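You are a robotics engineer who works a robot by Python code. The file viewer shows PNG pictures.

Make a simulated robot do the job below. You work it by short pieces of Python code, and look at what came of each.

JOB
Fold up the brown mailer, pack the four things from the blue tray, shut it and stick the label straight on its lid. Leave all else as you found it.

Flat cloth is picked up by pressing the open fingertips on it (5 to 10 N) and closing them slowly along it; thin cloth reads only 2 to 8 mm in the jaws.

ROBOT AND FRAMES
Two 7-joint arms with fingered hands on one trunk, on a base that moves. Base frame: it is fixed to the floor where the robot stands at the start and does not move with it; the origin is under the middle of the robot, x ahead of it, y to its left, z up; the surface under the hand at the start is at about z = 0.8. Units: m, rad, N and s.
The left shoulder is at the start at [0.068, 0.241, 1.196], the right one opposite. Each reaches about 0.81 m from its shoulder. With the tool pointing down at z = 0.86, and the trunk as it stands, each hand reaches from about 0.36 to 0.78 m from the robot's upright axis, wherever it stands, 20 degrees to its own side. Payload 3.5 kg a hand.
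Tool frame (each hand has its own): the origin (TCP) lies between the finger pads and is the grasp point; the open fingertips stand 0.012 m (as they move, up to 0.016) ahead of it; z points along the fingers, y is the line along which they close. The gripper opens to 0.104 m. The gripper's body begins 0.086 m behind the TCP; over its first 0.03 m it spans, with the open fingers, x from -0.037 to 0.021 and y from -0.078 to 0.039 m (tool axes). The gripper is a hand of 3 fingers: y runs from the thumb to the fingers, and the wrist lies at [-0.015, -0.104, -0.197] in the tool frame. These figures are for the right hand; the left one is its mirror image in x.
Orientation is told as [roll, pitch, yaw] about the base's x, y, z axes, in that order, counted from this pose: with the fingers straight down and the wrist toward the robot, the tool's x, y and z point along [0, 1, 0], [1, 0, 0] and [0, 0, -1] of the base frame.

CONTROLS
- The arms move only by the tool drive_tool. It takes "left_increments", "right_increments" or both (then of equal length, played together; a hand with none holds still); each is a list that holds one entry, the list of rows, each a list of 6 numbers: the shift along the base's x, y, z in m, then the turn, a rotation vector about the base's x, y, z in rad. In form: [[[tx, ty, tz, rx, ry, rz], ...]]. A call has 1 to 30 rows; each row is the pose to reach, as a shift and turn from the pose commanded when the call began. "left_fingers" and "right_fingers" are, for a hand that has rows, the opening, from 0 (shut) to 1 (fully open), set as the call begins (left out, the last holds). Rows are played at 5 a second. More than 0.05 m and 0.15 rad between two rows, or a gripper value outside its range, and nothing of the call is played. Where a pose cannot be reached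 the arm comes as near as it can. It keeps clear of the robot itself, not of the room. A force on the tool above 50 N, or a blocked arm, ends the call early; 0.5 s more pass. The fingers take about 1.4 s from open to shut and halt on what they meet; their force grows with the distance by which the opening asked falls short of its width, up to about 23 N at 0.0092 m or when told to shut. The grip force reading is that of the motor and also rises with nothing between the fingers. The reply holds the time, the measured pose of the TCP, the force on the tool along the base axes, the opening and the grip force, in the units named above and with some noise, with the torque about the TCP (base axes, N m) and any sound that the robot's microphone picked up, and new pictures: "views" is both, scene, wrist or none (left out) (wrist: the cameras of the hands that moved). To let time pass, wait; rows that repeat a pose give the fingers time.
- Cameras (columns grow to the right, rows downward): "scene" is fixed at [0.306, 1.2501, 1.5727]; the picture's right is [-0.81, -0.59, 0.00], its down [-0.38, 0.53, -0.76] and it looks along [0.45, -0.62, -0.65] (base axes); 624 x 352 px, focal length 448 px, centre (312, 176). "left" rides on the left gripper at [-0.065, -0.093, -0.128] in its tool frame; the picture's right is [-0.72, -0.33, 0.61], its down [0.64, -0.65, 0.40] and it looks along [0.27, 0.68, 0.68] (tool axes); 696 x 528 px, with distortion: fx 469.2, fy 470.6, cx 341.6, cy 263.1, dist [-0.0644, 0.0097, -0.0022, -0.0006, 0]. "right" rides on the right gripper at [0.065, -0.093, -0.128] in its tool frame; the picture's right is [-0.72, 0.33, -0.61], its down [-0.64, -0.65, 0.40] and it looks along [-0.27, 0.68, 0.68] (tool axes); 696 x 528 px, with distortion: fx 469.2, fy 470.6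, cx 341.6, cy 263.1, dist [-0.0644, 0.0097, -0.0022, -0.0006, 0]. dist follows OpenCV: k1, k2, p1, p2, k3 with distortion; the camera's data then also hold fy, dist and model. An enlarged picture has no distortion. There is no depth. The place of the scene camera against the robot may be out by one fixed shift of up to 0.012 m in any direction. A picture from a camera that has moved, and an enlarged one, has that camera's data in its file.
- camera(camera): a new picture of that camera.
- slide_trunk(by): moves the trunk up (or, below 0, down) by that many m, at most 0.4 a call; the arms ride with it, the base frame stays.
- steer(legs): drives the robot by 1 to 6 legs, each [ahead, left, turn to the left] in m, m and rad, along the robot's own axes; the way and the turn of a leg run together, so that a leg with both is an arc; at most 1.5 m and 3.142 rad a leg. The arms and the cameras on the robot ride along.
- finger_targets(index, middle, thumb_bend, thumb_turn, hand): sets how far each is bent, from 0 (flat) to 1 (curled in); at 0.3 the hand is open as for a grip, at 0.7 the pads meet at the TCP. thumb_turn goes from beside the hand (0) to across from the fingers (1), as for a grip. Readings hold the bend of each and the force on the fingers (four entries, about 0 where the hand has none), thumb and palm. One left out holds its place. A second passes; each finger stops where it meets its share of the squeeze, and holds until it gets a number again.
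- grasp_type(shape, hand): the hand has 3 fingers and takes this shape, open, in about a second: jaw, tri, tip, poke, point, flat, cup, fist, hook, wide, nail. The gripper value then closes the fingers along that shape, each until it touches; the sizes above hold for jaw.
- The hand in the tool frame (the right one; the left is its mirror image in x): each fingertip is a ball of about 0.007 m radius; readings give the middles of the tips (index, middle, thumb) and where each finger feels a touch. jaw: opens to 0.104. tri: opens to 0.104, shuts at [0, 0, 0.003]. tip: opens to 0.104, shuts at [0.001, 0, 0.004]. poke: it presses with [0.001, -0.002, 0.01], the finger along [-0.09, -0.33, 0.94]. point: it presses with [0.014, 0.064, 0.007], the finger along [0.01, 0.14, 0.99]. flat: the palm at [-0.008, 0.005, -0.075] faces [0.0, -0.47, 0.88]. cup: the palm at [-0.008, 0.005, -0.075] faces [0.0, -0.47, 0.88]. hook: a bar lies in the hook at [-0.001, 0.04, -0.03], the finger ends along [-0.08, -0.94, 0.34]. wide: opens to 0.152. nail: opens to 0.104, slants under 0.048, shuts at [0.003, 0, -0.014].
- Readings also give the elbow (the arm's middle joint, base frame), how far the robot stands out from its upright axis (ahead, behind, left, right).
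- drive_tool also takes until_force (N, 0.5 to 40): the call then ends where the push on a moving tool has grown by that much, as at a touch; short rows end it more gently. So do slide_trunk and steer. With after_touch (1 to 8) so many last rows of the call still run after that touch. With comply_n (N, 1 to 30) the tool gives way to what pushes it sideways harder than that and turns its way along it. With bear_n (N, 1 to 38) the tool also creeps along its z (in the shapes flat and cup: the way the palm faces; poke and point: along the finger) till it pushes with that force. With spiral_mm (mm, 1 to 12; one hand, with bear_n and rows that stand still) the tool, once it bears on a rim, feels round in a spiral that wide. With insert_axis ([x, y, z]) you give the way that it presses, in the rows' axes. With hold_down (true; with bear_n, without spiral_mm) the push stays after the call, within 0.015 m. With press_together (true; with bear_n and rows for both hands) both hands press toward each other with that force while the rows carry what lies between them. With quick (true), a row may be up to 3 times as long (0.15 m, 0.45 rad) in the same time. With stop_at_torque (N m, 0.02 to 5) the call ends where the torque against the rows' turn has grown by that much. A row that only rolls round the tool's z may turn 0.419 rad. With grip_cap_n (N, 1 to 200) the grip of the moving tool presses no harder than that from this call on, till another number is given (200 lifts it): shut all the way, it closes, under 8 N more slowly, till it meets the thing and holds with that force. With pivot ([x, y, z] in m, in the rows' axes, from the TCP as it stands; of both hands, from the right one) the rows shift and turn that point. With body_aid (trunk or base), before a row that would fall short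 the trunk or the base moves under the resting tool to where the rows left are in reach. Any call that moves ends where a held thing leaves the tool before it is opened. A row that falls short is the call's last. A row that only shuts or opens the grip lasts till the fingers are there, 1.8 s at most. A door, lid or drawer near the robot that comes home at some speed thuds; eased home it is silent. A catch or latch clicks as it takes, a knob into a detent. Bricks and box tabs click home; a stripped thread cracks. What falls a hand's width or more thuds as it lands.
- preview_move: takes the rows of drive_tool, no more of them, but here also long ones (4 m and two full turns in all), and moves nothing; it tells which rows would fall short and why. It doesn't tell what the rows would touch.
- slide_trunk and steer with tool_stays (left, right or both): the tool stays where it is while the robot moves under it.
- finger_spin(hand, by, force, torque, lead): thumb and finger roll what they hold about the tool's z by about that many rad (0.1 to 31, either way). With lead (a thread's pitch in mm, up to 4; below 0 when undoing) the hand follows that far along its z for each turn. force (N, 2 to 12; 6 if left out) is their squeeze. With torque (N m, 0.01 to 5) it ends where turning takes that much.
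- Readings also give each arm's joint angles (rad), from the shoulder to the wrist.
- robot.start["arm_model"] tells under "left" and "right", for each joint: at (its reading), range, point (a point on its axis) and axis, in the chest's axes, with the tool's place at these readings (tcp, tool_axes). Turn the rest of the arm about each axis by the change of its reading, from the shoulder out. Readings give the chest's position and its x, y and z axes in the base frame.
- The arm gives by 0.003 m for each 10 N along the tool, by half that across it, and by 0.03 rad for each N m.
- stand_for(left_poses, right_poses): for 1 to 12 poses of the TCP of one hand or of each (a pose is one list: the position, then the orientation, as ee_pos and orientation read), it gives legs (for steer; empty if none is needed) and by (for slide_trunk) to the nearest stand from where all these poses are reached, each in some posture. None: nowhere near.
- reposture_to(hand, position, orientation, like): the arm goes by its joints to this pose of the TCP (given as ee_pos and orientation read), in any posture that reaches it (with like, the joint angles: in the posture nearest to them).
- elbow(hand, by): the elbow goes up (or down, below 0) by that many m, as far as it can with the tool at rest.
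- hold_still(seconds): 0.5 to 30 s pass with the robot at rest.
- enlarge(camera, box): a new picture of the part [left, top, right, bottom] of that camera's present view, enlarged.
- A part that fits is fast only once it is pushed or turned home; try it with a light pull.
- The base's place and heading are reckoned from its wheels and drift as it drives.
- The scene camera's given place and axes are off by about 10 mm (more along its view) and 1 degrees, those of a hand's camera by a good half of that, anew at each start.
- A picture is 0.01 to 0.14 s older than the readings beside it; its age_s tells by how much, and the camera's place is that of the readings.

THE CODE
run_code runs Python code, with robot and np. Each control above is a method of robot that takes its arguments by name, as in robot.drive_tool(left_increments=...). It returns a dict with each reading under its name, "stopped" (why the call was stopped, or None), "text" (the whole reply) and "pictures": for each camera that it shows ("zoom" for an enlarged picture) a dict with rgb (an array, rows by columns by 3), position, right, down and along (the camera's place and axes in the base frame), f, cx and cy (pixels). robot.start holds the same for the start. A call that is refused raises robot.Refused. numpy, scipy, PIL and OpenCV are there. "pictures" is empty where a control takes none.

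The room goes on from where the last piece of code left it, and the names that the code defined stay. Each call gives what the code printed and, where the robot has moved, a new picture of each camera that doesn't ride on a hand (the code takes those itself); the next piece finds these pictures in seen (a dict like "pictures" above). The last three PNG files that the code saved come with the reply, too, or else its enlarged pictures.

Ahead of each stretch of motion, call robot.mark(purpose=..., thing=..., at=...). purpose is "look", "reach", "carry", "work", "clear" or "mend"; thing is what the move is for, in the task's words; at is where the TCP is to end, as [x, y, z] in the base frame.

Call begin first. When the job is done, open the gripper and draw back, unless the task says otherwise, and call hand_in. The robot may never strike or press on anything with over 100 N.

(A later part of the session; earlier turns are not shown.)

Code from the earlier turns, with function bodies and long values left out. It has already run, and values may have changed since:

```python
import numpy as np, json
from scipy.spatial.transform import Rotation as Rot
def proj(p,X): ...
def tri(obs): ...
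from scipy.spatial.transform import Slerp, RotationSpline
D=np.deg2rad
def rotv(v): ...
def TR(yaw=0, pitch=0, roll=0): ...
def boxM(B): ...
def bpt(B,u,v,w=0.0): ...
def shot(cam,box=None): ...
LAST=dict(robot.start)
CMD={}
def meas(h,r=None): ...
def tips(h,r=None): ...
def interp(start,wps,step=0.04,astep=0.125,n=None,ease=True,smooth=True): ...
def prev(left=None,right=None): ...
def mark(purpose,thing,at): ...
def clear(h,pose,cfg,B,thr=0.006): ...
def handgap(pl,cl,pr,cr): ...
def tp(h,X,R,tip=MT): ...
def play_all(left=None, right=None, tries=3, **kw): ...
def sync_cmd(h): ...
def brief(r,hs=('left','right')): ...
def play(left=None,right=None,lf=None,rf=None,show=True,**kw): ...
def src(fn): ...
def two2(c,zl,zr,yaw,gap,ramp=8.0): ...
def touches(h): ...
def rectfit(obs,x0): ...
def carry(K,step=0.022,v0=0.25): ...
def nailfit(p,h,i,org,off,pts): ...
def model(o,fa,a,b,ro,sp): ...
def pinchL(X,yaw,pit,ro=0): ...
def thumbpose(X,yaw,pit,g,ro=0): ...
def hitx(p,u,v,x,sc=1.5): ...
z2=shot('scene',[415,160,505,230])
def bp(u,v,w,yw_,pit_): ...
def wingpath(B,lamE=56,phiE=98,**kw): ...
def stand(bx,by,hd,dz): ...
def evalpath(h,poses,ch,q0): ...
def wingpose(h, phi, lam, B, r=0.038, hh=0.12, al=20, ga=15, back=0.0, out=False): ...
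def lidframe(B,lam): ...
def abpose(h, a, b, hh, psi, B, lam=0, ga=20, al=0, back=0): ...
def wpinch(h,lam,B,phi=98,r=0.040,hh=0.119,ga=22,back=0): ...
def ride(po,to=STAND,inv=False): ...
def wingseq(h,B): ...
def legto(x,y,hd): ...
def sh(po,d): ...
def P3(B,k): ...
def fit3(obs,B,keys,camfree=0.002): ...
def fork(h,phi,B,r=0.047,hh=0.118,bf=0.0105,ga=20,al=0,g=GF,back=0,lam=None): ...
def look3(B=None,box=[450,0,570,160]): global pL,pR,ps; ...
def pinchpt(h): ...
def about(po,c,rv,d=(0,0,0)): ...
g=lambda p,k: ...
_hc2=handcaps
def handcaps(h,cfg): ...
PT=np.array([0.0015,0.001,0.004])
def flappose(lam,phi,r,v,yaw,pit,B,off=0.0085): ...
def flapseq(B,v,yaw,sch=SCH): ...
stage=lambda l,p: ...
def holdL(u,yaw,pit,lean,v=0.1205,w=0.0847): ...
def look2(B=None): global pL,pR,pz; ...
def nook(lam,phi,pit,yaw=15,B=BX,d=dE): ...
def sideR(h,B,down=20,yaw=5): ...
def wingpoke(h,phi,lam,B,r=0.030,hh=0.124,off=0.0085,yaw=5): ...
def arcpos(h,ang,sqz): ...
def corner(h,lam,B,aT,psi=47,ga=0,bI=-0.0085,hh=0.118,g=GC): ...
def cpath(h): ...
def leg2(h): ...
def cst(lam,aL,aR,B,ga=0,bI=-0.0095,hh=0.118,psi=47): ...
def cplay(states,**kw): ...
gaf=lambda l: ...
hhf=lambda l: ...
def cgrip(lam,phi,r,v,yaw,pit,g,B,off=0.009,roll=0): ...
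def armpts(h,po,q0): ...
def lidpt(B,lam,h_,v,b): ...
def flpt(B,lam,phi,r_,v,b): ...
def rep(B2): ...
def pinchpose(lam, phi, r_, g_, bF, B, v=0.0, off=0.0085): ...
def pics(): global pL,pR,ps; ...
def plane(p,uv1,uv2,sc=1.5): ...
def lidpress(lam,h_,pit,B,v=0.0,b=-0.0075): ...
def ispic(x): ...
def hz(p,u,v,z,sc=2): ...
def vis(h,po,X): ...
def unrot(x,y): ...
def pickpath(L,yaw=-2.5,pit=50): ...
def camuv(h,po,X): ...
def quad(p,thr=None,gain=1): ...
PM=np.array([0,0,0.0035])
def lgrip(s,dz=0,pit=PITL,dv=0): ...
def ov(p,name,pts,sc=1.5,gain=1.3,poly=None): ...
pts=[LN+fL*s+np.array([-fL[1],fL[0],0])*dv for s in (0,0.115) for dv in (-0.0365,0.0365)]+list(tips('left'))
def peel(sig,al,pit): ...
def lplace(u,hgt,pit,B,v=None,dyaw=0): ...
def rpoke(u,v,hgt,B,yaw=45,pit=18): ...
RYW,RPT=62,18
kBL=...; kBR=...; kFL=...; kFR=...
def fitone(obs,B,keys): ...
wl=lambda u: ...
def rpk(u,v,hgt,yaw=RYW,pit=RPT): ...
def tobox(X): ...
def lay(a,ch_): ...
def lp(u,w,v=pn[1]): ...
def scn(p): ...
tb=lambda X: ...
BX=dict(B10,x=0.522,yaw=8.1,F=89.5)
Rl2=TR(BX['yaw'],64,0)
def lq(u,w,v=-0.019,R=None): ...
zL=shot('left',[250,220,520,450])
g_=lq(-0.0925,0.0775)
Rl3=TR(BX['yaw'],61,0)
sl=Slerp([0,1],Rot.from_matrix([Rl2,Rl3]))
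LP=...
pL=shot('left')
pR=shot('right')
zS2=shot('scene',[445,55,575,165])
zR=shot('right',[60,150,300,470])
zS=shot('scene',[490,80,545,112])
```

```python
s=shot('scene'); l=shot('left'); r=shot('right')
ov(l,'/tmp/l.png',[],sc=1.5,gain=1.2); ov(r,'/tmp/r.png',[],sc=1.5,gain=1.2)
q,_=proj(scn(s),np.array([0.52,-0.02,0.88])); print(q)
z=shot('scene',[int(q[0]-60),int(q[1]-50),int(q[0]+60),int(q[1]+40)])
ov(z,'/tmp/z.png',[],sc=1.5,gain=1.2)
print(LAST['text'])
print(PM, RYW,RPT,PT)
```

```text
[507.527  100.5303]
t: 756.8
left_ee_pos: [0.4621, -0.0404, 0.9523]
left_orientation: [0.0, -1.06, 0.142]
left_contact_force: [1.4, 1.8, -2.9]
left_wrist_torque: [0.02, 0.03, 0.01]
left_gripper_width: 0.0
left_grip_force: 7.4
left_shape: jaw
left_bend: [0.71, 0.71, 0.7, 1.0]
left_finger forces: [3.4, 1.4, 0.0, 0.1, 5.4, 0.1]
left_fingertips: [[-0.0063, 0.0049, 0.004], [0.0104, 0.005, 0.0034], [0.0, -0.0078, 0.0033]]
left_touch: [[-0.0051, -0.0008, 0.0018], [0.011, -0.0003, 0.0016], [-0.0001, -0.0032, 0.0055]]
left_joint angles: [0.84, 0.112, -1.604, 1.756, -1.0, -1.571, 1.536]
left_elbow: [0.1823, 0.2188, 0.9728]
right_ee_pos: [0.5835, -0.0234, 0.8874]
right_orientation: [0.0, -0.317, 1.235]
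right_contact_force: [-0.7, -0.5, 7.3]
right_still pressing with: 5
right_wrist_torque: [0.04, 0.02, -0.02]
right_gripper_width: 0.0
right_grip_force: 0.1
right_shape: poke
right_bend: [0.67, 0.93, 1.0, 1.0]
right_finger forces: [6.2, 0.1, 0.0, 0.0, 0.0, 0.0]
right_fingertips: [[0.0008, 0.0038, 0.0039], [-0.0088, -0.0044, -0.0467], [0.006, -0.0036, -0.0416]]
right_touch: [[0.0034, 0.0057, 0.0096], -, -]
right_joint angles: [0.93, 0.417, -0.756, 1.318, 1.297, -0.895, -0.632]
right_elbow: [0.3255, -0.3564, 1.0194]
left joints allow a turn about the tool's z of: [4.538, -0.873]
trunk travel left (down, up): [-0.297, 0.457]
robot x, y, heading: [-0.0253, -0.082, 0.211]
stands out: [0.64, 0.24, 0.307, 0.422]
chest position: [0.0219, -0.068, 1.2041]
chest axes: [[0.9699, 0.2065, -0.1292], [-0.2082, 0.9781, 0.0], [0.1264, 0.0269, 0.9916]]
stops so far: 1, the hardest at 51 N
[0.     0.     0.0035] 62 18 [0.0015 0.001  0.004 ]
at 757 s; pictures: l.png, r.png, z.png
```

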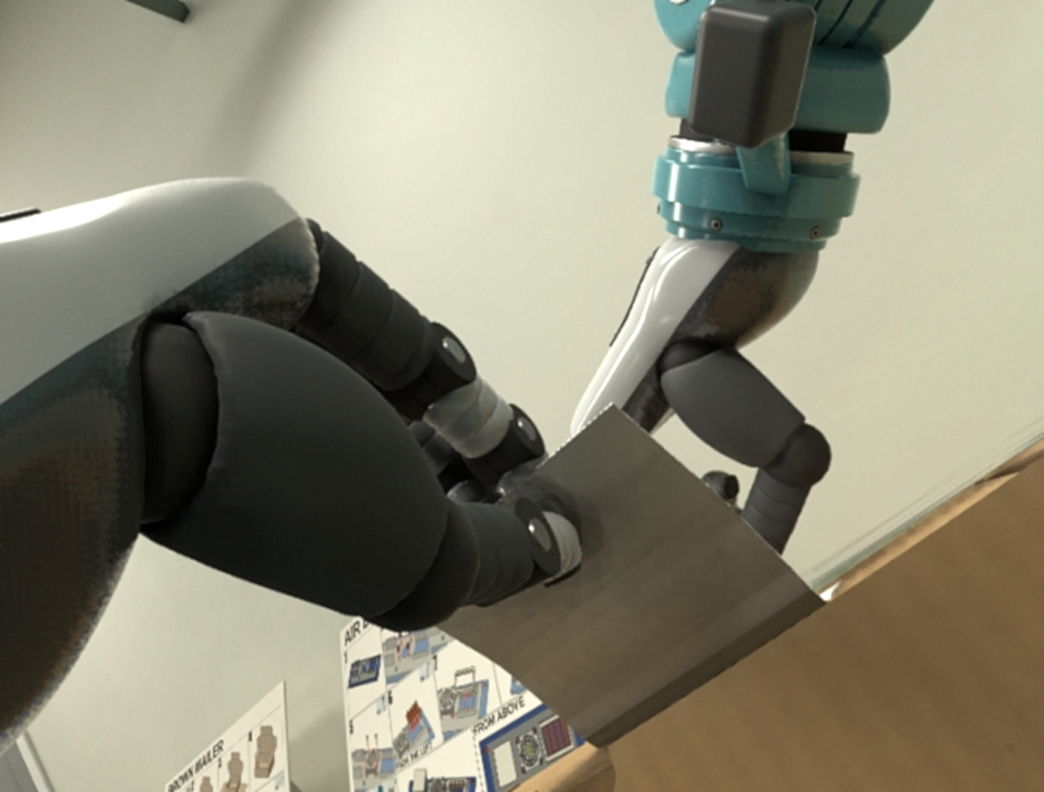

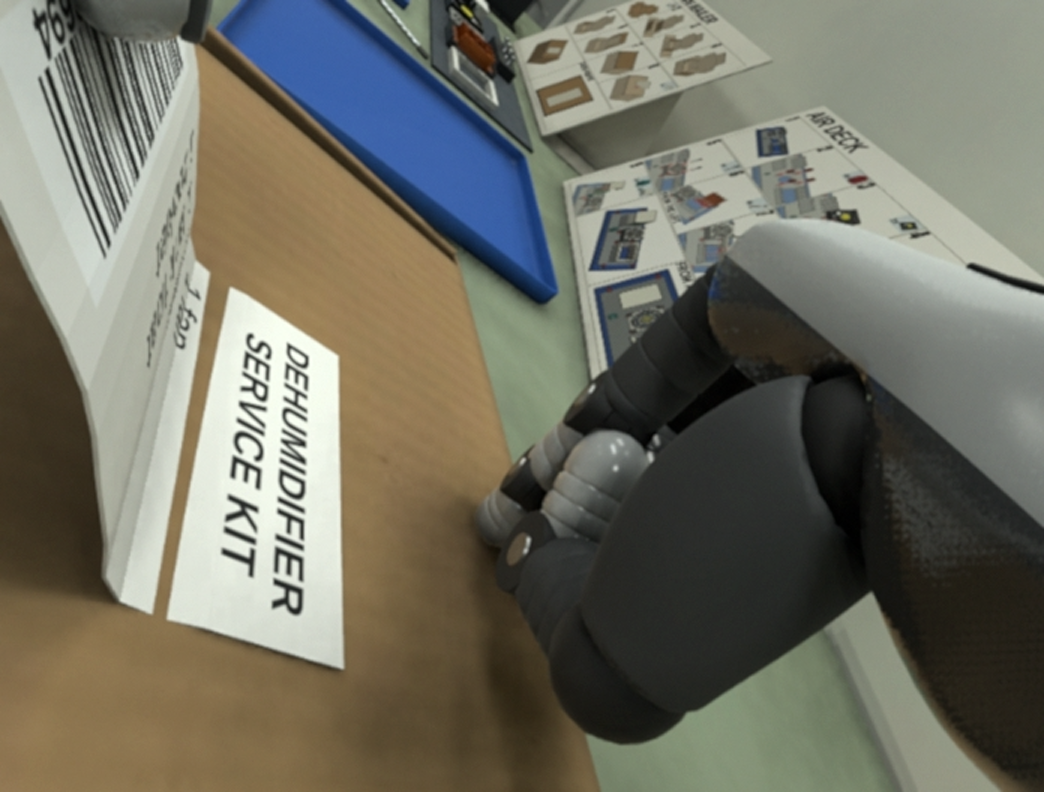

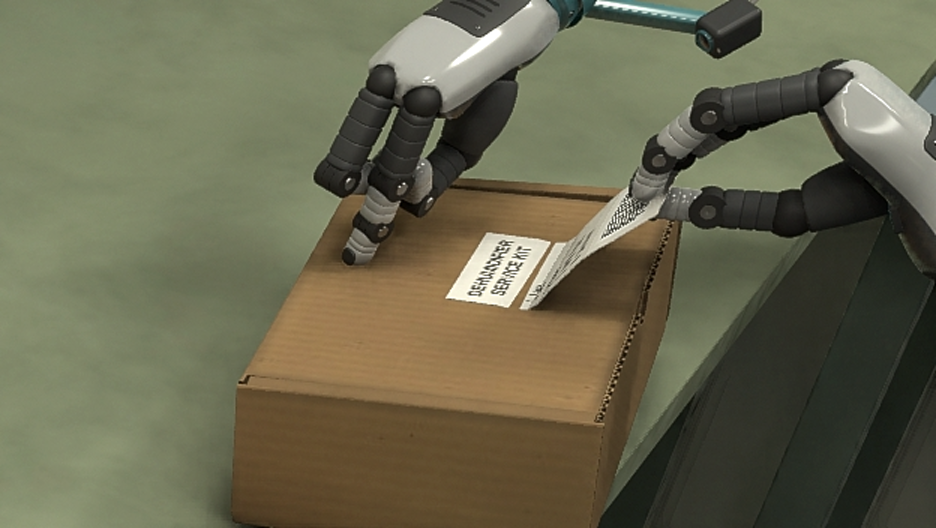

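```python
zs=scn(z); k=lambda u,v:((u+.5)/1.5-.5,(v+.5)/1.5-.5)
C={}
for n,a,b in [('nR',(565,243),(120,602)),('nL',(530,310),(197,262)),('fR',(486,233),(343,668)),('fL',(446,297),(338,355))]:
    X,e=tri([(zs,*k(*a)),(r,*k(*b))]); C[n]=X; print(n,X.round(4),np.round(e,4))
Mb=boxM(BX); Mi=np.linalg.inv(Mb); U,V,W=Mb[:3,0],Mb[:3,1],Mb[:3,2]
for n in C: print(n,tobox(C[n]).round(4))
Pl,Rl=meas('left'); print('pinch',tobox(Pl+Rl@PM).round(4))
print(tobox(tips('right')[0]).round(4))
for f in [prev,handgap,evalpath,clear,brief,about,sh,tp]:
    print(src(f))
print(robot.start['arm_model']['left'])
```

```text
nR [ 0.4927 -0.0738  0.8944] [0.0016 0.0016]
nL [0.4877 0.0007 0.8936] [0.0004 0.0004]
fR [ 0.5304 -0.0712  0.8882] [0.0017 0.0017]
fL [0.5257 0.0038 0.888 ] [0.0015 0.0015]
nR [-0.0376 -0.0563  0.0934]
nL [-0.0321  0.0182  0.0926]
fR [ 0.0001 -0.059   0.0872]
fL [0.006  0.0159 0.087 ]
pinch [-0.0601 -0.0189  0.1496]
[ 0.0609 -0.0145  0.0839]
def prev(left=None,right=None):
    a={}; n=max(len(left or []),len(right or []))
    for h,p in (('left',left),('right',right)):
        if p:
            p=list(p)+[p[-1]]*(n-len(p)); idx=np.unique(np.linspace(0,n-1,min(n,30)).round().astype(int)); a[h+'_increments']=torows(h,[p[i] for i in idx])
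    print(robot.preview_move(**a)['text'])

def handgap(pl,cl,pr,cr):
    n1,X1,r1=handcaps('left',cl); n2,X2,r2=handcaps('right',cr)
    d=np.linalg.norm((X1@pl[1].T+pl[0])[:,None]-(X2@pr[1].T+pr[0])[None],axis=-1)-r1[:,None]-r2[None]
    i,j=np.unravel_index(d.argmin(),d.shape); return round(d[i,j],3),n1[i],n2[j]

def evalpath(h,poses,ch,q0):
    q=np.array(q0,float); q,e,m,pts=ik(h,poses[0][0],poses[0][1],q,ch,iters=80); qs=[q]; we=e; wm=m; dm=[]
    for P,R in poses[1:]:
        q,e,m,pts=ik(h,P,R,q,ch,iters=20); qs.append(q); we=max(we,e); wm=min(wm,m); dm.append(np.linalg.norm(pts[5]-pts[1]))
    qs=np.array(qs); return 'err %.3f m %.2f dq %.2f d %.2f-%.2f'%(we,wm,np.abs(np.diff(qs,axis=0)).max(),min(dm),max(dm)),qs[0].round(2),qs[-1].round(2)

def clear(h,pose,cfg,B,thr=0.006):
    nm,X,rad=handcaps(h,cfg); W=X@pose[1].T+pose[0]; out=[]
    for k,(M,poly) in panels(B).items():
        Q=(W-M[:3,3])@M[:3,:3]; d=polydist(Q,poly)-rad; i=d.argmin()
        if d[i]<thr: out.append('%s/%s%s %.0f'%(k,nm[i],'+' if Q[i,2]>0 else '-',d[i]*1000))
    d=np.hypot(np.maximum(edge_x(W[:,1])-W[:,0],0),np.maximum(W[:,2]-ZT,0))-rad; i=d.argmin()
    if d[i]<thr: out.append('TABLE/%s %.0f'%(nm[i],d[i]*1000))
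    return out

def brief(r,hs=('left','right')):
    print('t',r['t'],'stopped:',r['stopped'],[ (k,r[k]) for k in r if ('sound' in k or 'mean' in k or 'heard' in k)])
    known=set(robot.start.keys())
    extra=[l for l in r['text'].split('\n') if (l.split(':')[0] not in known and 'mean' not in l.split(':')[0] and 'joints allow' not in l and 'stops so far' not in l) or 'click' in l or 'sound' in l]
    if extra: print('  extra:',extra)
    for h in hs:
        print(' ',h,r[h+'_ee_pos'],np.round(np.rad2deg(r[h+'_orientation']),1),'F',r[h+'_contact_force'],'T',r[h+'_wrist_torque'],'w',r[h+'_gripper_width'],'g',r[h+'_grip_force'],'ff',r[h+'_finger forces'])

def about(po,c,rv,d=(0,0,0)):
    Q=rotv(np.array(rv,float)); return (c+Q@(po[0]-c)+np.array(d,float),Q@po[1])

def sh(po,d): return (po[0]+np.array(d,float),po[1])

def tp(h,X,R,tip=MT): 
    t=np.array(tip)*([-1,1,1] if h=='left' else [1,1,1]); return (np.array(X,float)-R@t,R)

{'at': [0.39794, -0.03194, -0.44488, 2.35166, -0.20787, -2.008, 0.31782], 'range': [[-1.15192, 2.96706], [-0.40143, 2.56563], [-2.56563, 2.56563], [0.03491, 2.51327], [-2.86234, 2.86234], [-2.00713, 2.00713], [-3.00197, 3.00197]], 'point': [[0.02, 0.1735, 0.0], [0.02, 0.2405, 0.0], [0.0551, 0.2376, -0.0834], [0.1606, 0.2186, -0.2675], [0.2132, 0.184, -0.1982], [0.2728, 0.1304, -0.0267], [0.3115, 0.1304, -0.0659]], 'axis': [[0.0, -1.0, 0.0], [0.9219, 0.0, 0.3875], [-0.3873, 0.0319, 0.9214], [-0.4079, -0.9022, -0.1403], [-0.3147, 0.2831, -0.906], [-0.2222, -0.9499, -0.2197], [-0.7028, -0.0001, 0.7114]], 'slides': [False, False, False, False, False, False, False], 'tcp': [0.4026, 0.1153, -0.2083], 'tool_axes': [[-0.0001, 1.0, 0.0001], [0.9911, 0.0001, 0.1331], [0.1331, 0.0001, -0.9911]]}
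at 757 s; pictures: none, as the robot has not moved
```

```python
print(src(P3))
B2=dict(BX); B2['tilt']=-8.9
# tilt about back bottom edge
piv=bpt(BX,0.08,0,0); M0=boxM(B2); d=piv-(M0@[0.08,0,0,1])[:3]; B2['x']+=d[0];B2['y']+=d[1];B2['z']+=d[2]
pts=[P3(B2,k_) for k_ in ('kFL','kBL','kFR','kBR')]+[bpt(B2,0.08,0.1232,0),bpt(B2,-0.08,0.1232,0),bpt(B2,0.08,0.1232,0.0777),bpt(B2,-0.08,0.1232,0.0777),bpt(B2,-0.08,-0.1232,0.0777),bpt(B2,-0.08,-0.1232,0)]
z2=scn(shot('scene',[int(q[0]-65),int(q[1]-40),int(q[0]+55),int(q[1]+55)]))
ov(z2,'/tmp/z.png',pts,sc=2,gain=1.2); ov(r,'/tmp/r.png',pts,sc=1.5,gain=1.2)
```

```text
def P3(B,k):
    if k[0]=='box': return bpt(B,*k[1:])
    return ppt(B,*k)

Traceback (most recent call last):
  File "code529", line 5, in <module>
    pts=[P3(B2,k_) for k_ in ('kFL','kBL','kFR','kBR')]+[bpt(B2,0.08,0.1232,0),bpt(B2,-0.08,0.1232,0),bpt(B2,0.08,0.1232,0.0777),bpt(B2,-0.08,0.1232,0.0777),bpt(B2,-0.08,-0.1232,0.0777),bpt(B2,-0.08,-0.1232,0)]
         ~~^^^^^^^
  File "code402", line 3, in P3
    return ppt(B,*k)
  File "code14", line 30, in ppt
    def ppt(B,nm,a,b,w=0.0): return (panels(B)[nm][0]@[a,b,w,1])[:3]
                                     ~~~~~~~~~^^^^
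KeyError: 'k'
at 757 s; pictures: none, as the robot has not moved
```

```python
print(kFL,kBL,kFR,kBR)
pts=[P3(B2,k_) for k_ in (kFL,kBL,kFR,kBR)]+[bpt(B2,0.08,0.1232,0),bpt(B2,-0.08,0.1232,0),bpt(B2,0.08,0.1232,0.0777),bpt(B2,-0.08,0.1232,0.0777),bpt(B2,-0.08,-0.1232,0.0777),bpt(B2,-0.08,-0.1232,0)]
z2=scn(shot('scene',[int(q[0]-65),int(q[1]-40),int(q[0]+55),int(q[1]+55)]))
ov(z2,'/tmp/z.png',pts,sc=2,gain=1.2); ov(r,'/tmp/r.png',pts,sc=1.5,gain=1.2)
```

```text
('lid', 0.157, 0.1115, -0.0015) ('lid', 0.0, 0.1115, -0.0015) ('lid', 0.157, -0.1115, -0.0015) ('lid', 0.0, -0.1115, -0.0015)
at 757 s; pictures: z.png, r.png
```

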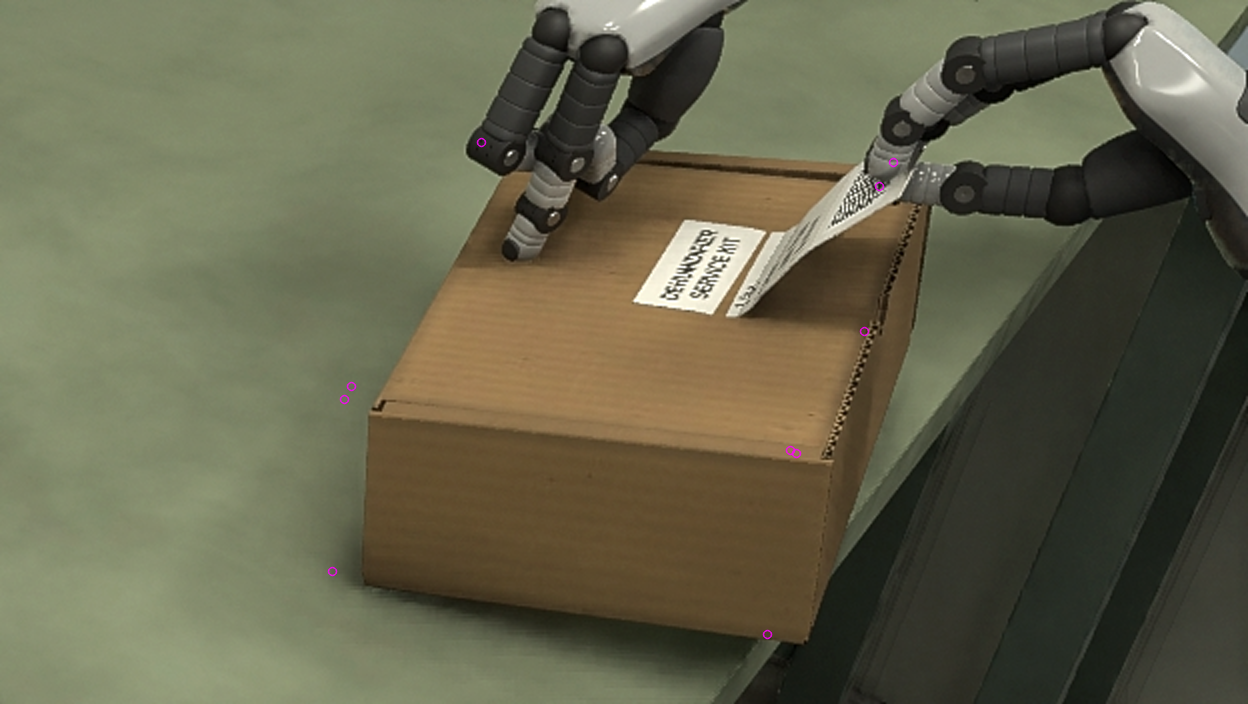

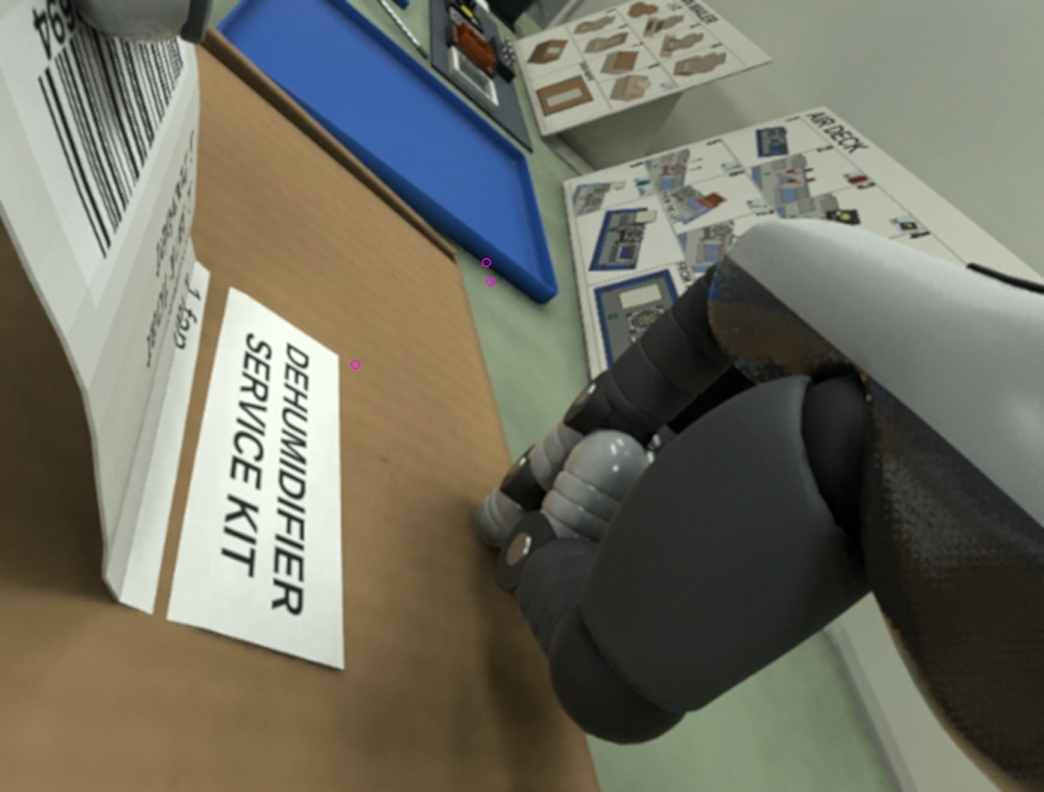

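```python
obs=[(z2,2,[(('box',0.08,0.1232,0),(363,582)),(('box',-0.08,0.1232,0),(806,643)),(('box',0.08,0.1232,0.0777),(369,413)),(('box',-0.08,0.1232,0.0777),(833,462)),(('box',-0.08,-0.1232,0),(915,326)),(('box',-0.08,-0.1232,0.0777),(934,172))]),
     (r,1.5,[(('box',0.08,0.1232,0.0777),(455,250))])]
B3=fitone(obs,B2,['x','y','z','yaw','tilt','roll'])
print(bpt(B3,0.08,0.1232,0),bpt(B3,0.08,-0.1232,0),bpt(B3,-0.08,0.1232,0),bpt(B3,-0.08,-0.1232,0))
M3i=np.linalg.inv(boxM(B3))
for n in C: print(n,(M3i@np.r_[C[n],1])[:3].round(4))
print((M3i@np.r_[Pl+Rl@PM,1])[:3].round(4),(M3i@np.r_[tips('right')[0],1])[:3].round(4))
```

```text
{'x': 0.507, 'y': -0.0132, 'z': 0.8154, 'yaw': 6.9851, 'tilt': -10.375, 'roll': -0.8801} res [2.  0.4 1.7 1.5 3.2 3.7 2. ]
[0.5697 0.1186 0.7991] [ 0.6004 -0.1258  0.8028] [0.4135 0.0995 0.8279] [ 0.4442 -0.145   0.8317]
nR [-0.0354 -0.0596  0.0729]
nL [-0.0313  0.0149  0.074 ]
fR [ 0.0029 -0.0616  0.0736]
fL [0.0072 0.0134 0.0754]
[-0.0684 -0.0234  0.1246] [ 0.0624 -0.0161  0.0818]
at 757 s; pictures: none, as the robot has not moved
```

```python
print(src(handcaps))
piv=bpt(B3,0.08,0,0); BX=dict(BX); BX['yaw']=7.0
BX['x'],BX['y']=piv[0]-0.08*np.cos(D(7)),piv[1]-0.08*np.sin(D(7))
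Mb=boxM(BX); Mi=np.linalg.inv(Mb); U,V,W=Mb[:3,0],Mb[:3,1],Mb[:3,2]
print(BX['x'],BX['y'], sync_cmd('right'), CMD['left'][0]-meas('left')[0])
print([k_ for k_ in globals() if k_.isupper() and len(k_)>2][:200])
```

```text
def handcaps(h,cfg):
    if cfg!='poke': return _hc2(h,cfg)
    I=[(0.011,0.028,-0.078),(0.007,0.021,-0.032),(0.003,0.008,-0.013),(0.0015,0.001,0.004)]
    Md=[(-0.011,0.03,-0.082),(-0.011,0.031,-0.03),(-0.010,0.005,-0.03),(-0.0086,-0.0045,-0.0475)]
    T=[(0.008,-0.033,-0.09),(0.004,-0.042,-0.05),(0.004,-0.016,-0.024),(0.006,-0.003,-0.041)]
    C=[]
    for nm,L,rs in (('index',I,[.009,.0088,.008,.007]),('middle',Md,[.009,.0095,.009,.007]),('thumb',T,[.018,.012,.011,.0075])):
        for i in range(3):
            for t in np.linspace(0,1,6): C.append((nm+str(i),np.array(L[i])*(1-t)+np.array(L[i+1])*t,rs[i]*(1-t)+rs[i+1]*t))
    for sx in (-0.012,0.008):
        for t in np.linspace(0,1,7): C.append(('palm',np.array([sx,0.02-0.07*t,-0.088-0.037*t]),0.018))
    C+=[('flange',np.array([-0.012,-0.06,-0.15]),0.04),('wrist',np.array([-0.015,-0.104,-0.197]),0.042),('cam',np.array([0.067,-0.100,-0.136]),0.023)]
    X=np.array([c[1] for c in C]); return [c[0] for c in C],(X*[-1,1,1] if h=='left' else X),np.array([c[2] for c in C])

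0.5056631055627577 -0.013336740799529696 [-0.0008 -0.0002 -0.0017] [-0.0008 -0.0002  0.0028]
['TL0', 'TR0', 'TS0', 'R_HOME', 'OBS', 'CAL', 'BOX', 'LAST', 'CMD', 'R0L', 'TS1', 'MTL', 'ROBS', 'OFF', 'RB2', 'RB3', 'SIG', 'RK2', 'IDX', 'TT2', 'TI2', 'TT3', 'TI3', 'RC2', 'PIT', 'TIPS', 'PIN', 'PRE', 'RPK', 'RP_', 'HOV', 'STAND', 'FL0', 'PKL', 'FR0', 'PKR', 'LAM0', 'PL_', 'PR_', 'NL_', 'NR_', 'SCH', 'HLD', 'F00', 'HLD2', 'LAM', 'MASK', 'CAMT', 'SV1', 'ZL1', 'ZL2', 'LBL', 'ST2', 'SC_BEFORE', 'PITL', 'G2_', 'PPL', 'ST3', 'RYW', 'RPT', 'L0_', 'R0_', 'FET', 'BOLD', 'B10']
at 757 s; pictures: scene
```

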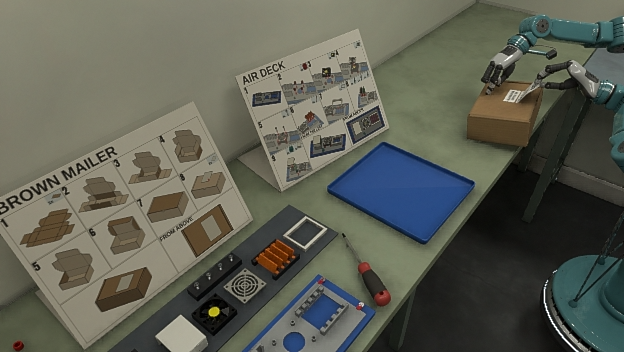

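```python
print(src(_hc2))
H=np.array([-0.0334,-0.0222,0.0735])
def lpeel(a,pit,ch=0.061,H=H):
    return (bpt(BX,H[0]-ch*np.cos(D(a)),H[1]-0.001,H[2]+ch*np.sin(D(a)))-TR(8.1,pit,0)@PM,TR(8.1,pit,0))
```

```text
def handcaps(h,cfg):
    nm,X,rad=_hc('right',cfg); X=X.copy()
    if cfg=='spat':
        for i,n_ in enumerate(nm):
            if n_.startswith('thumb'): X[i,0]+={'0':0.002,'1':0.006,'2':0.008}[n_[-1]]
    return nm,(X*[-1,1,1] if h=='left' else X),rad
at 757 s; pictures: none, as the robot has not moved
```

```python
for pit in (61,50,40,30):
  for (yw,pt) in ((62,18),(75,25),(80,35),(90,30)):
    pr_=rpk(-0.03,-0.08,0,yw,pt)
    print(pit,yw,pt,[handgap(sh(lpeel(a,pit),[0,0,dz]),0.0,pr_,'poke') for a,dz in ((80,0),(95,0.02),(100,0.05))])
for pit in (50,40,30):
    prev(left=interp(CMD['left'],[lpeel(80,pit),sh(lpeel(95,pit),[0,0,0.05])]))
for (yw,pt) in ((62,18),(75,25),(80,35)):
    prev(right=interp(CMD['right'],[rpk(0.05,-0.03,0.02),rpk(-0.03,-0.08,0.02,yw,pt),rpk(-0.03,-0.08,0,yw,pt)]))
```

```text
61 62 18 [(np.float64(0.028), 'index2', 'index0'), (np.float64(0.03), 'index2', 'index0'), (np.float64(0.035), 'thumb2', 'index0')]
61 75 25 [(np.float64(0.034), 'index2', 'index0'), (np.float64(0.038), 'index2', 'middle0'), (np.float64(0.047), 'thumb1', 'index0')]
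61 80 35 [(np.float64(0.039), 'index2', 'middle0'), (np.float64(0.043), 'index2', 'middle0'), (np.float64(0.058), 'thumb2', 'middle0')]
61 90 30 [(np.float64(0.034), 'index2', 'middle0'), (np.float64(0.038), 'thumb2', 'middle0'), (np.float64(0.052), 'thumb2', 'middle0')]
50 62 18 [(np.float64(0.028), 'index2', 'index0'), (np.float64(0.031), 'index2', 'index0'), (np.float64(0.036), 'thumb2', 'index0')]
50 75 25 [(np.float64(0.034), 'index2', 'index0'), (np.float64(0.037), 'index2', 'middle0'), (np.float64(0.048), 'thumb2', 'index0')]
50 80 35 [(np.float64(0.038), 'index2', 'middle0'), (np.float64(0.043), 'index2', 'middle0'), (np.float64(0.058), 'thumb2', 'middle0')]
50 90 30 [(np.float64(0.033), 'index2', 'middle0'), (np.float64(0.038), 'index2', 'middle0'), (np.float64(0.053), 'thumb2', 'middle0')]
40 62 18 [(np.float64(0.028), 'index2', 'index0'), (np.float64(0.031), 'index2', 'index0'), (np.float64(0.037), 'thumb2', 'palm')]
40 75 25 [(np.float64(0.034), 'index2', 'middle0'), (np.float64(0.037), 'index2', 'middle0'), (np.float64(0.049), 'thumb2', 'index0')]
40 80 35 [(np.float64(0.038), 'index2', 'middle0'), (np.float64(0.042), 'index2', 'middle0'), (np.float64(0.059), 'thumb2', 'middle0')]
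40 90 30 [(np.float64(0.032), 'index2', 'middle0'), (np.float64(0.037), 'index2', 'middle0'), (np.float64(0.052), 'index2', 'middle0')]
30 62 18 [(np.float64(0.027), 'index2', 'index0'), (np.float64(0.031), 'index2', 'index0'), (np.float64(0.037), 'thumb2', 'palm')]
30 75 25 [(np.float64(0.033), 'index2', 'middle0'), (np.float64(0.036), 'index2', 'middle0'), (np.float64(0.049), 'index2', 'middle0')]
30 80 35 [(np.float64(0.037), 'index2', 'middle0'), (np.float64(0.042), 'index2', 'middle0'), (np.float64(0.059), 'index2', 'middle0')]
30 90 30 [(np.float64(0.032), 'index2', 'middle0'), (np.float64(0.037), 'index2', 'middle0'), (np.float64(0.052), 'index2', 'middle0')]
every row is in reach
left fingertips at the last pose, as now bent (base frame): [[0.484, -0.045, 0.987], [0.482, -0.028, 0.988], [0.475, -0.04, 0.979]]
every row is in reach
left fingertips at the last pose, as now bent (base frame): [[0.485, -0.045, 0.986], [0.483, -0.028, 0.988], [0.474, -0.04, 0.98]]
every row is in reach
left fingertips at the last pose, as now bent (base frame): [[0.485, -0.045, 0.986], [0.483, -0.028, 0.987], [0.474, -0.04, 0.981]]
every row is in reach
right fingertips at the last pose, as now bent (base frame): [[0.487, -0.095, 0.883], [0.488, -0.12, 0.929], [0.475, -0.112, 0.923]]
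every row is in reach
right fingertips at the last pose, as now bent (base frame): [[0.486, -0.094, 0.883], [0.492, -0.124, 0.926], [0.478, -0.119, 0.921]]
every row is in reach
right fingertips at the last pose, as now bent (base frame): [[0.486, -0.095, 0.883], [0.494, -0.131, 0.921], [0.479, -0.126, 0.916]]
at 757 s; pictures: scene
```

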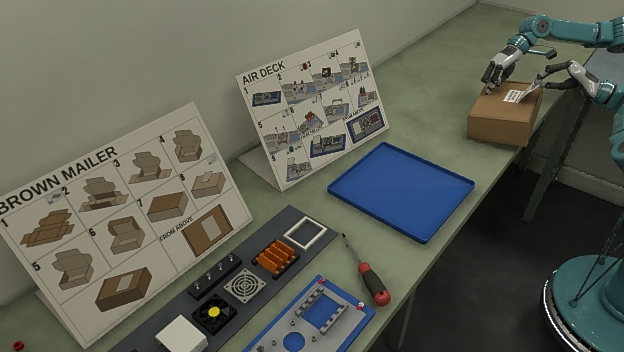

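```python
Pr,Rr=CMD['right']; ct=tips('right')[0]
def rrot(a): 
    Q=rotv(V*D(-a)); return (Pr+(piv+Q@(ct-piv)-ct),Rr)
print(rrot(10.4)[0]-Pr)
Lt=lpeel(78,45)
print(Lt[0]-CMD['left'][0])
n=8
Lp=interp(CMD['left'],[Lt],n=n); Rp=interp(CMD['right'],[sh(rrot(10.4),[0,0,0.0008])],n=n)
mark('mend','label',Lt[0])
r_=play(left=Lp,right=Rp)
s=shot('scene',[int(q[0]-65),int(q[1]-45),int(q[0]+55),int(q[1]+55)]); r=shot('right')
ov(s,'/tmp/z.png',[],sc=2,gain=1.2); ov(r,'/tmp/r.png',[],sc=1.5,gain=1.2)
```

```text
[-0.015  -0.0018 -0.0018]
[-0.001  -0.0017 -0.0184]
t 758.7 stopped: None []
  extra: ['left_touch: [[-0.0056, -0.0007, 0.0042], [0.0102, 0.0004, 0.0035], [-0.0013, -0.0005, 0.003]]', 'right_touch: [[0.0029, 0.0043, 0.0099], -, -]']
  left [0.4603, -0.0425, 0.936] [  0.2 -44.9   7.8] F [-0.1, -0.4, 0.9] T [-0.02, -0.02, -0.03] w 0.0 g 6.9 ff [3.5, 2.2, 0.0, 0.0, 6.3, 0.1]
  right [0.5676, -0.0271, 0.8845] [ -0.2 -17.9  70.7] F [1.3, -0.4, 2.4] T [0.02, -0.03, 0.0] w 0.0 g 0.1 ff [2.4, 0.0, 0.0, 0.0, 0.0, 0.0]
at 759 s; pictures: scene, z.png, r.png
```

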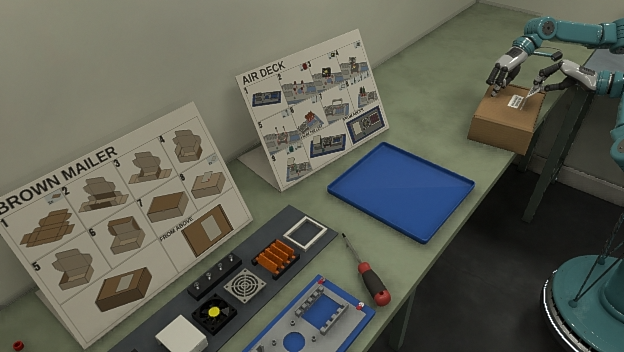

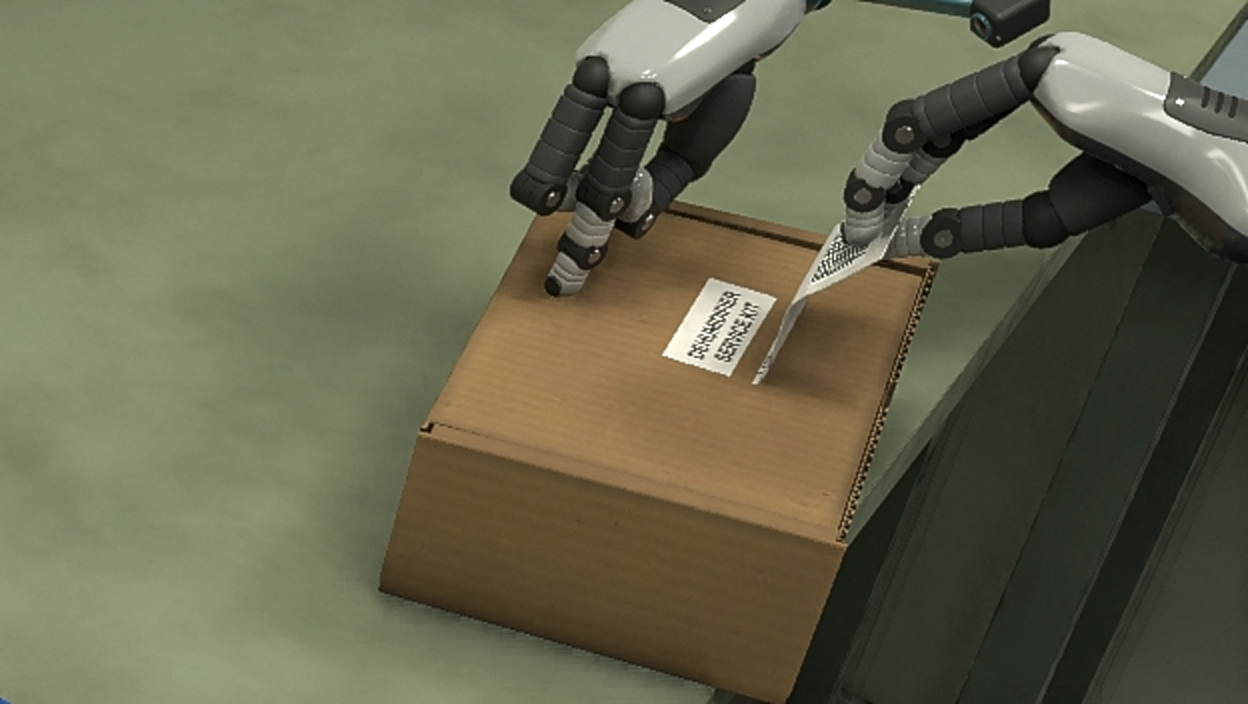

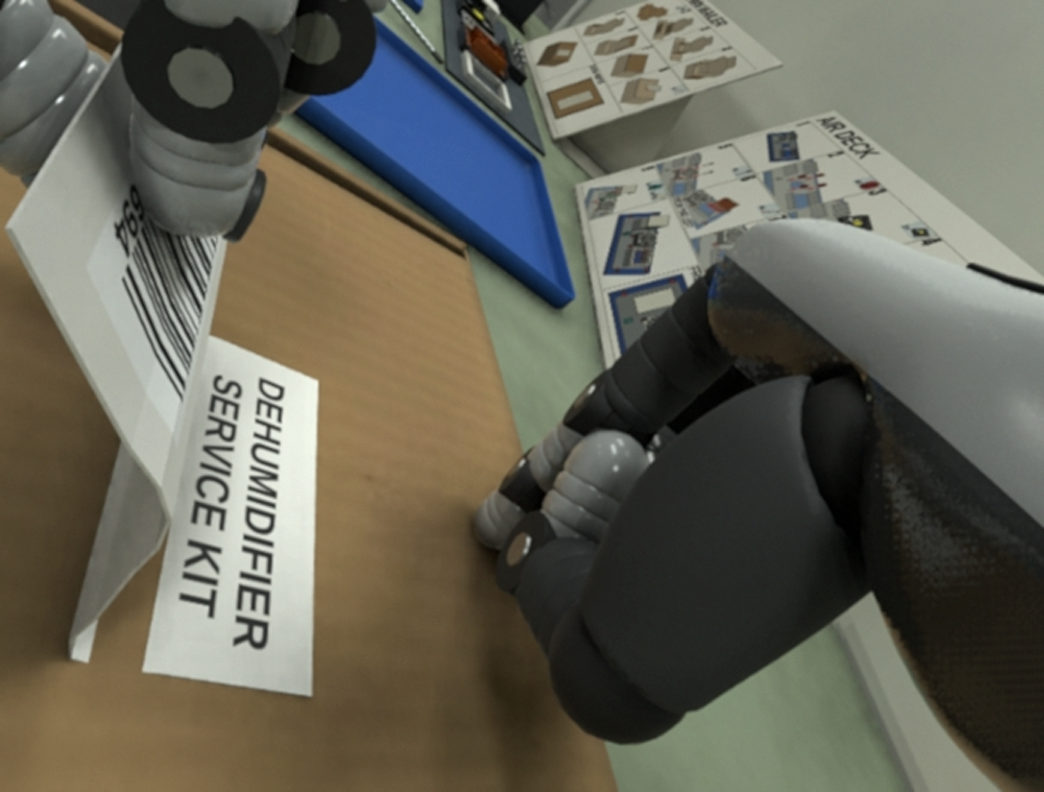

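```python
zs=scn(s)
obs=[(zs,2,[(('box',0.08,0.1232,0),(380,590)),(('box',0.08,0.1232,0.0777),(419,432)),(('box',-0.08,0.1232,0.0777),(847,546)),(('box',-0.08,-0.1232,0.0777),(938,264))]),
     (r,1.5,[(('box',0.08,0.1232,0.0777),(465,243))])]
B4=fitone(obs,BX,['x','y','yaw'])
B5=fitone(obs,BX,['x','y','z','yaw','tilt','roll'])
k2=lambda u,v:((u+.5)/2-.5,(v+.5)/2-.5)
for n,a,b in [('fR',(710,278),(312,695)),('fL',(662,355),(319,379))]:
    X,e=tri([(zs,*k2(*a)),(r,*k(*b))]); C[n]=X; print(n,X.round(4),np.round(e,4),tobox(X).round(4), tobox(hz(r,*k(*b),0.8755)).round(4))
```

```text
{'x': 0.5051, 'y': -0.0107, 'yaw': 7.1705} res [0.6 1.4 1.2 1.1 1. ]
{'x': 0.5052, 'y': -0.0111, 'z': 0.8002, 'yaw': 7.2201, 'tilt': 0.0721, 'roll': 0.2325} res [0.6 1.6 1.1 0.1 0.7]
fR [ 0.5159 -0.0737  0.8763] [0.001 0.001] [ 0.0028 -0.0611  0.0753] [-0.035   0.0077  0.079 ]
fL [0.5113 0.003  0.8771] [0.001 0.001] [0.0076 0.0155 0.0761] [-0.0388  0.0585  0.079 ]
at 759 s; pictures: none, as the robot has not moved
```

```python
BX=dict(B4); BX['y']=-0.011
Mb=boxM(BX); Mi=np.linalg.inv(Mb); U,V,W=Mb[:3,0],Mb[:3,1],Mb[:3,2]
c0=tobox(tips('right')[0]); print(c0)
tg=rpk(-0.022,-0.085,0.001,68,24)
Rp=interp(CMD['right'],[rpk(c0[0]-0.006,c0[1]-0.008,0.013),rpk(0.01,-0.075,0.016,66,22),rpk(-0.02,-0.085,0.009,68,24),tg],step=0.025)
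print(len(Rp),min(handgap(CMD['left'],0.0,p,'poke') for p in Rp))
mark('mend','mailer lid',tg[0])
r_=play(right=Rp)
r_=play(right=[tg]*5,bear_n=12,hold_down=True,insert_axis=[0,0,-1]); sync_cmd('right')
print(tobox(tips('right')[0]))
s=shot('scene',[int(q[0]-65),int(q[1]-45),int(q[0]+55),int(q[1]+55)]); r=shot('right')
ov(s,'/tmp/z.png',[],sc=2,gain=1.2); ov(r,'/tmp/r.png',[],sc=1.5,gain=1.2)
```

```text
[ 0.0604 -0.019   0.0808]
6 (np.float64(0.036), 'index2', 'index0')
t 760.4 stopped: None []
  extra: ['left_touch: [[-0.0058, -0.0012, 0.0039], [0.0112, 0.0003, 0.0026], [-0.0009, -0.0008, 0.0032]]']
  left [0.4604, -0.0423, 0.9359] [  0.3 -45.    7.8] F [-0.4, -0.1, -0.5] T [0.01, -0.02, -0.01] w 0.0 g 7.1 ff [3.4, 2.2, 0.0, 0.0, 5.6, 0.1]
  right [0.4943, -0.103, 0.8873] [ -0.1 -23.8  75.1] F [0.7, -0.9, -0.7] T [0.01, 0.01, 0.0] w 0.0 g 0.1 ff [0.0, 0.0, 0.0, 0.0, 0.0, 0.0]
t 761.6 stopped: None [('left_mean force', [-0.07, 0.62, 0.09]), ('right_mean force', [-0.98, -1.43, 8.47])]
  extra: ['left_touch: [[-0.0057, -0.0013, 0.004], [0.0115, 0.0003, 0.0029], [-0.001, -0.0012, 0.0024]]', 'right_still pressing with: 12', 'right_touch: [[0.0043, 0.0033, 0.0096], -, -]']
  left [0.4596, -0.0416, 0.9359] [  0.3 -45.    7.8] F [0.1, -1.1, -0.8] T [0.0, 0.07, -0.01] w 0.0 g 6.5 ff [3.0, 2.1, 0.1, 0.1, 5.6, 0.0]
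  right [0.4933, -0.1022, 0.8827] [ -0.2 -24.4  75.1] F [-2.3, -1.5, 14.3] T [0.08, 0.06, 0.02] w 0.0 g 0.1 ff [13.8, 0.0, 0.1, 0.1, 0.0, 0.0]
[-0.0243 -0.0869  0.0795]
at 762 s; pictures: scene, z.png, r.png
```

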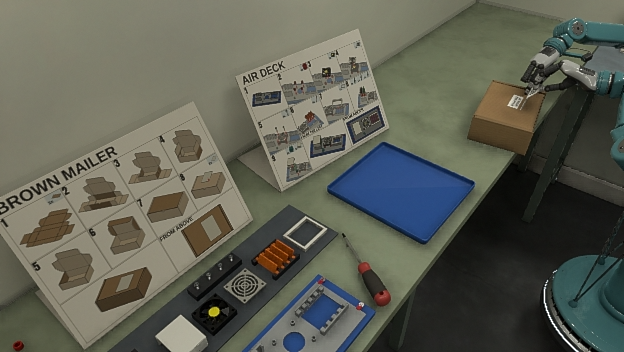

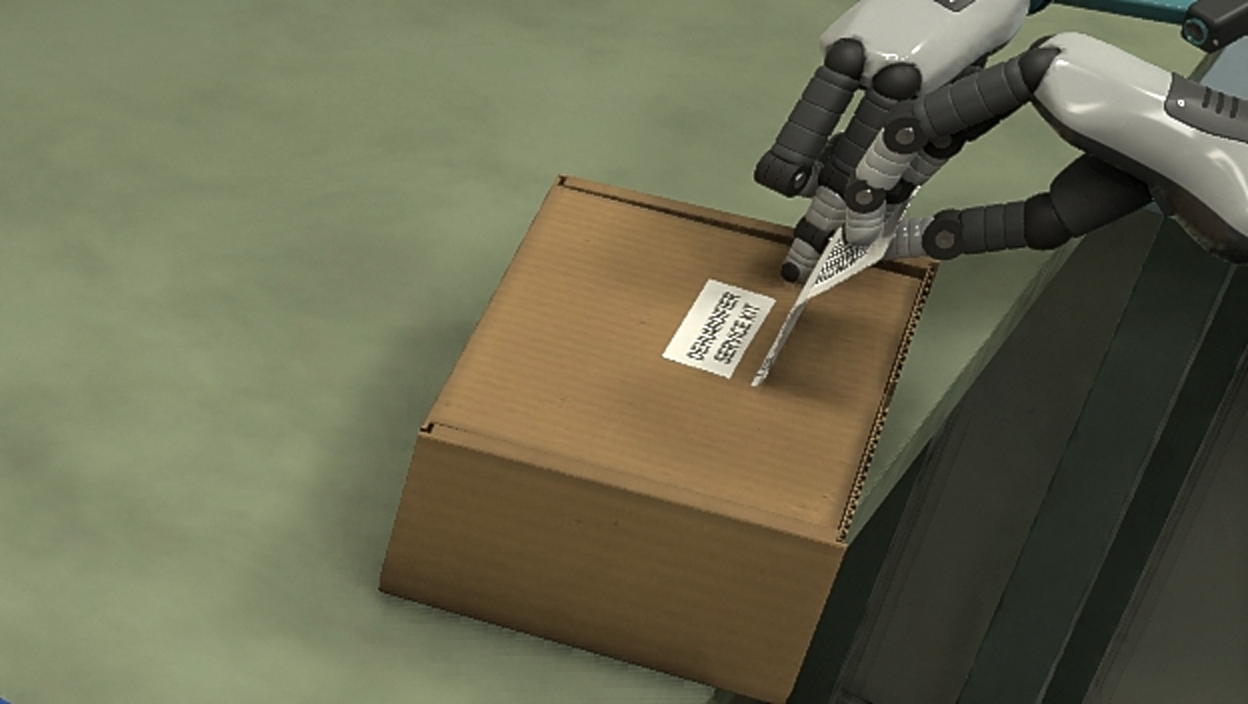

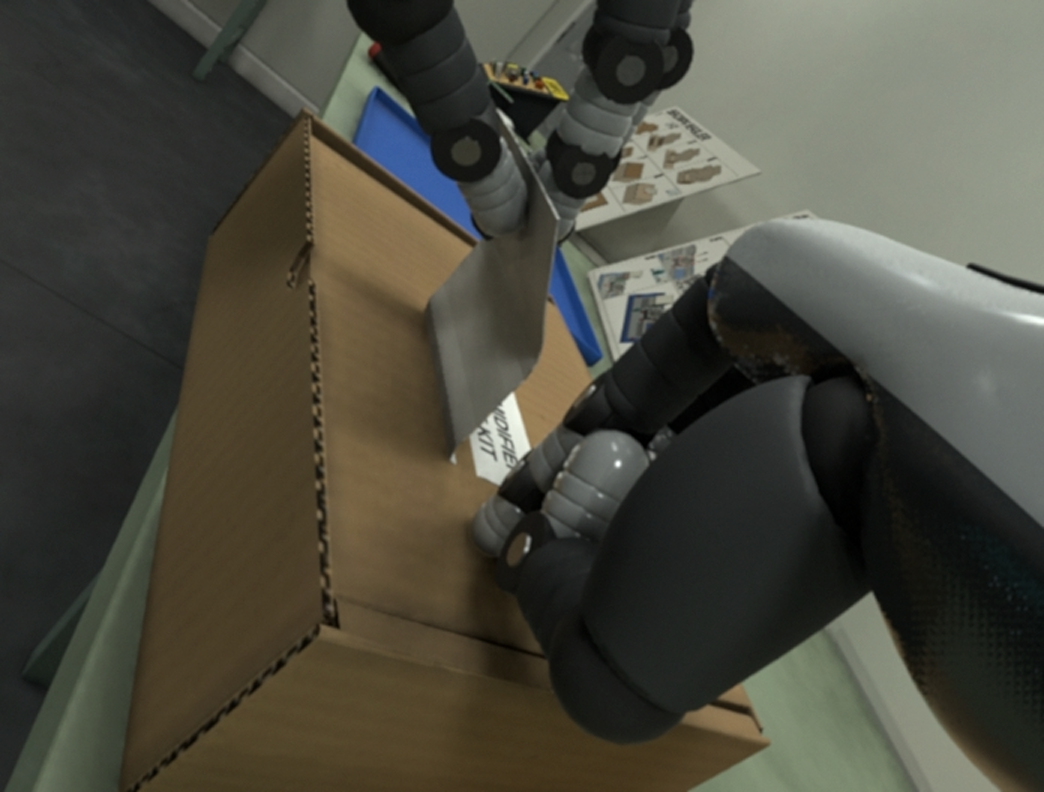

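```python
def lpin(u,w,pit,v=-0.0235,yaw=8.1): 
    R=TR(yaw,pit,0); return (bpt(BX,u,v,w)-R@PM,R)
print(tobox(meas('left')[0]+meas('left')[1]@PM).round(4))
Lp=interp(CMD['left'],[lpin(-0.038,0.139,40,-0.025),lpin(-0.028,0.152,36,-0.025)],step=0.004)
print(len(Lp))
mark('mend','label',Lp[-1][0])
r_=play(left=Lp,lf=0,grip_cap_n=16,until_force=6.5)
print(tobox(meas('left')[0]+meas('left')[1]@PM).round(4))
s=shot('scene',[int(q[0]-65),int(q[1]-45),int(q[0]+55),int(q[1]+55)]); r=shot('right')
ov(s,'/tmp/z.png',[],sc=2,gain=1.2); ov(r,'/tmp/r.png',[],sc=1.5,gain=1.2)
```

```text
[-0.0465 -0.0246  0.1324]
8
t 764.2 stopped: None []
  extra: ['left_touch: [[-0.0081, -0.0002, 0.0032], [0.0107, 0.0002, 0.0018], [-0.0022, -0.0012, 0.003]]', 'right_still pressing with: 12', 'right_touch: [[0.0048, 0.0028, 0.0112], -, -]']
  left [0.4779, -0.0391, 0.9543] [ -0.1 -36.    8. ] F [-0.9, 0.0, -0.9] T [0.03, 0.02, 0.02] w 0.0 g 15.8 ff [9.5, 4.6, 0.0, 0.0, 14.7, 0.1]
  right [0.4935, -0.102, 0.8829] [ -0.2 -24.4  75.1] F [-1.6, -0.7, 11.1] T [0.08, 0.05, 0.04] w 0.0 g 0.1 ff [11.6, 0.0, 0.0, 0.0, 0.1, 0.0]
[-0.0284 -0.0245  0.1505]
at 764 s; pictures: scene, z.png, r.png
```

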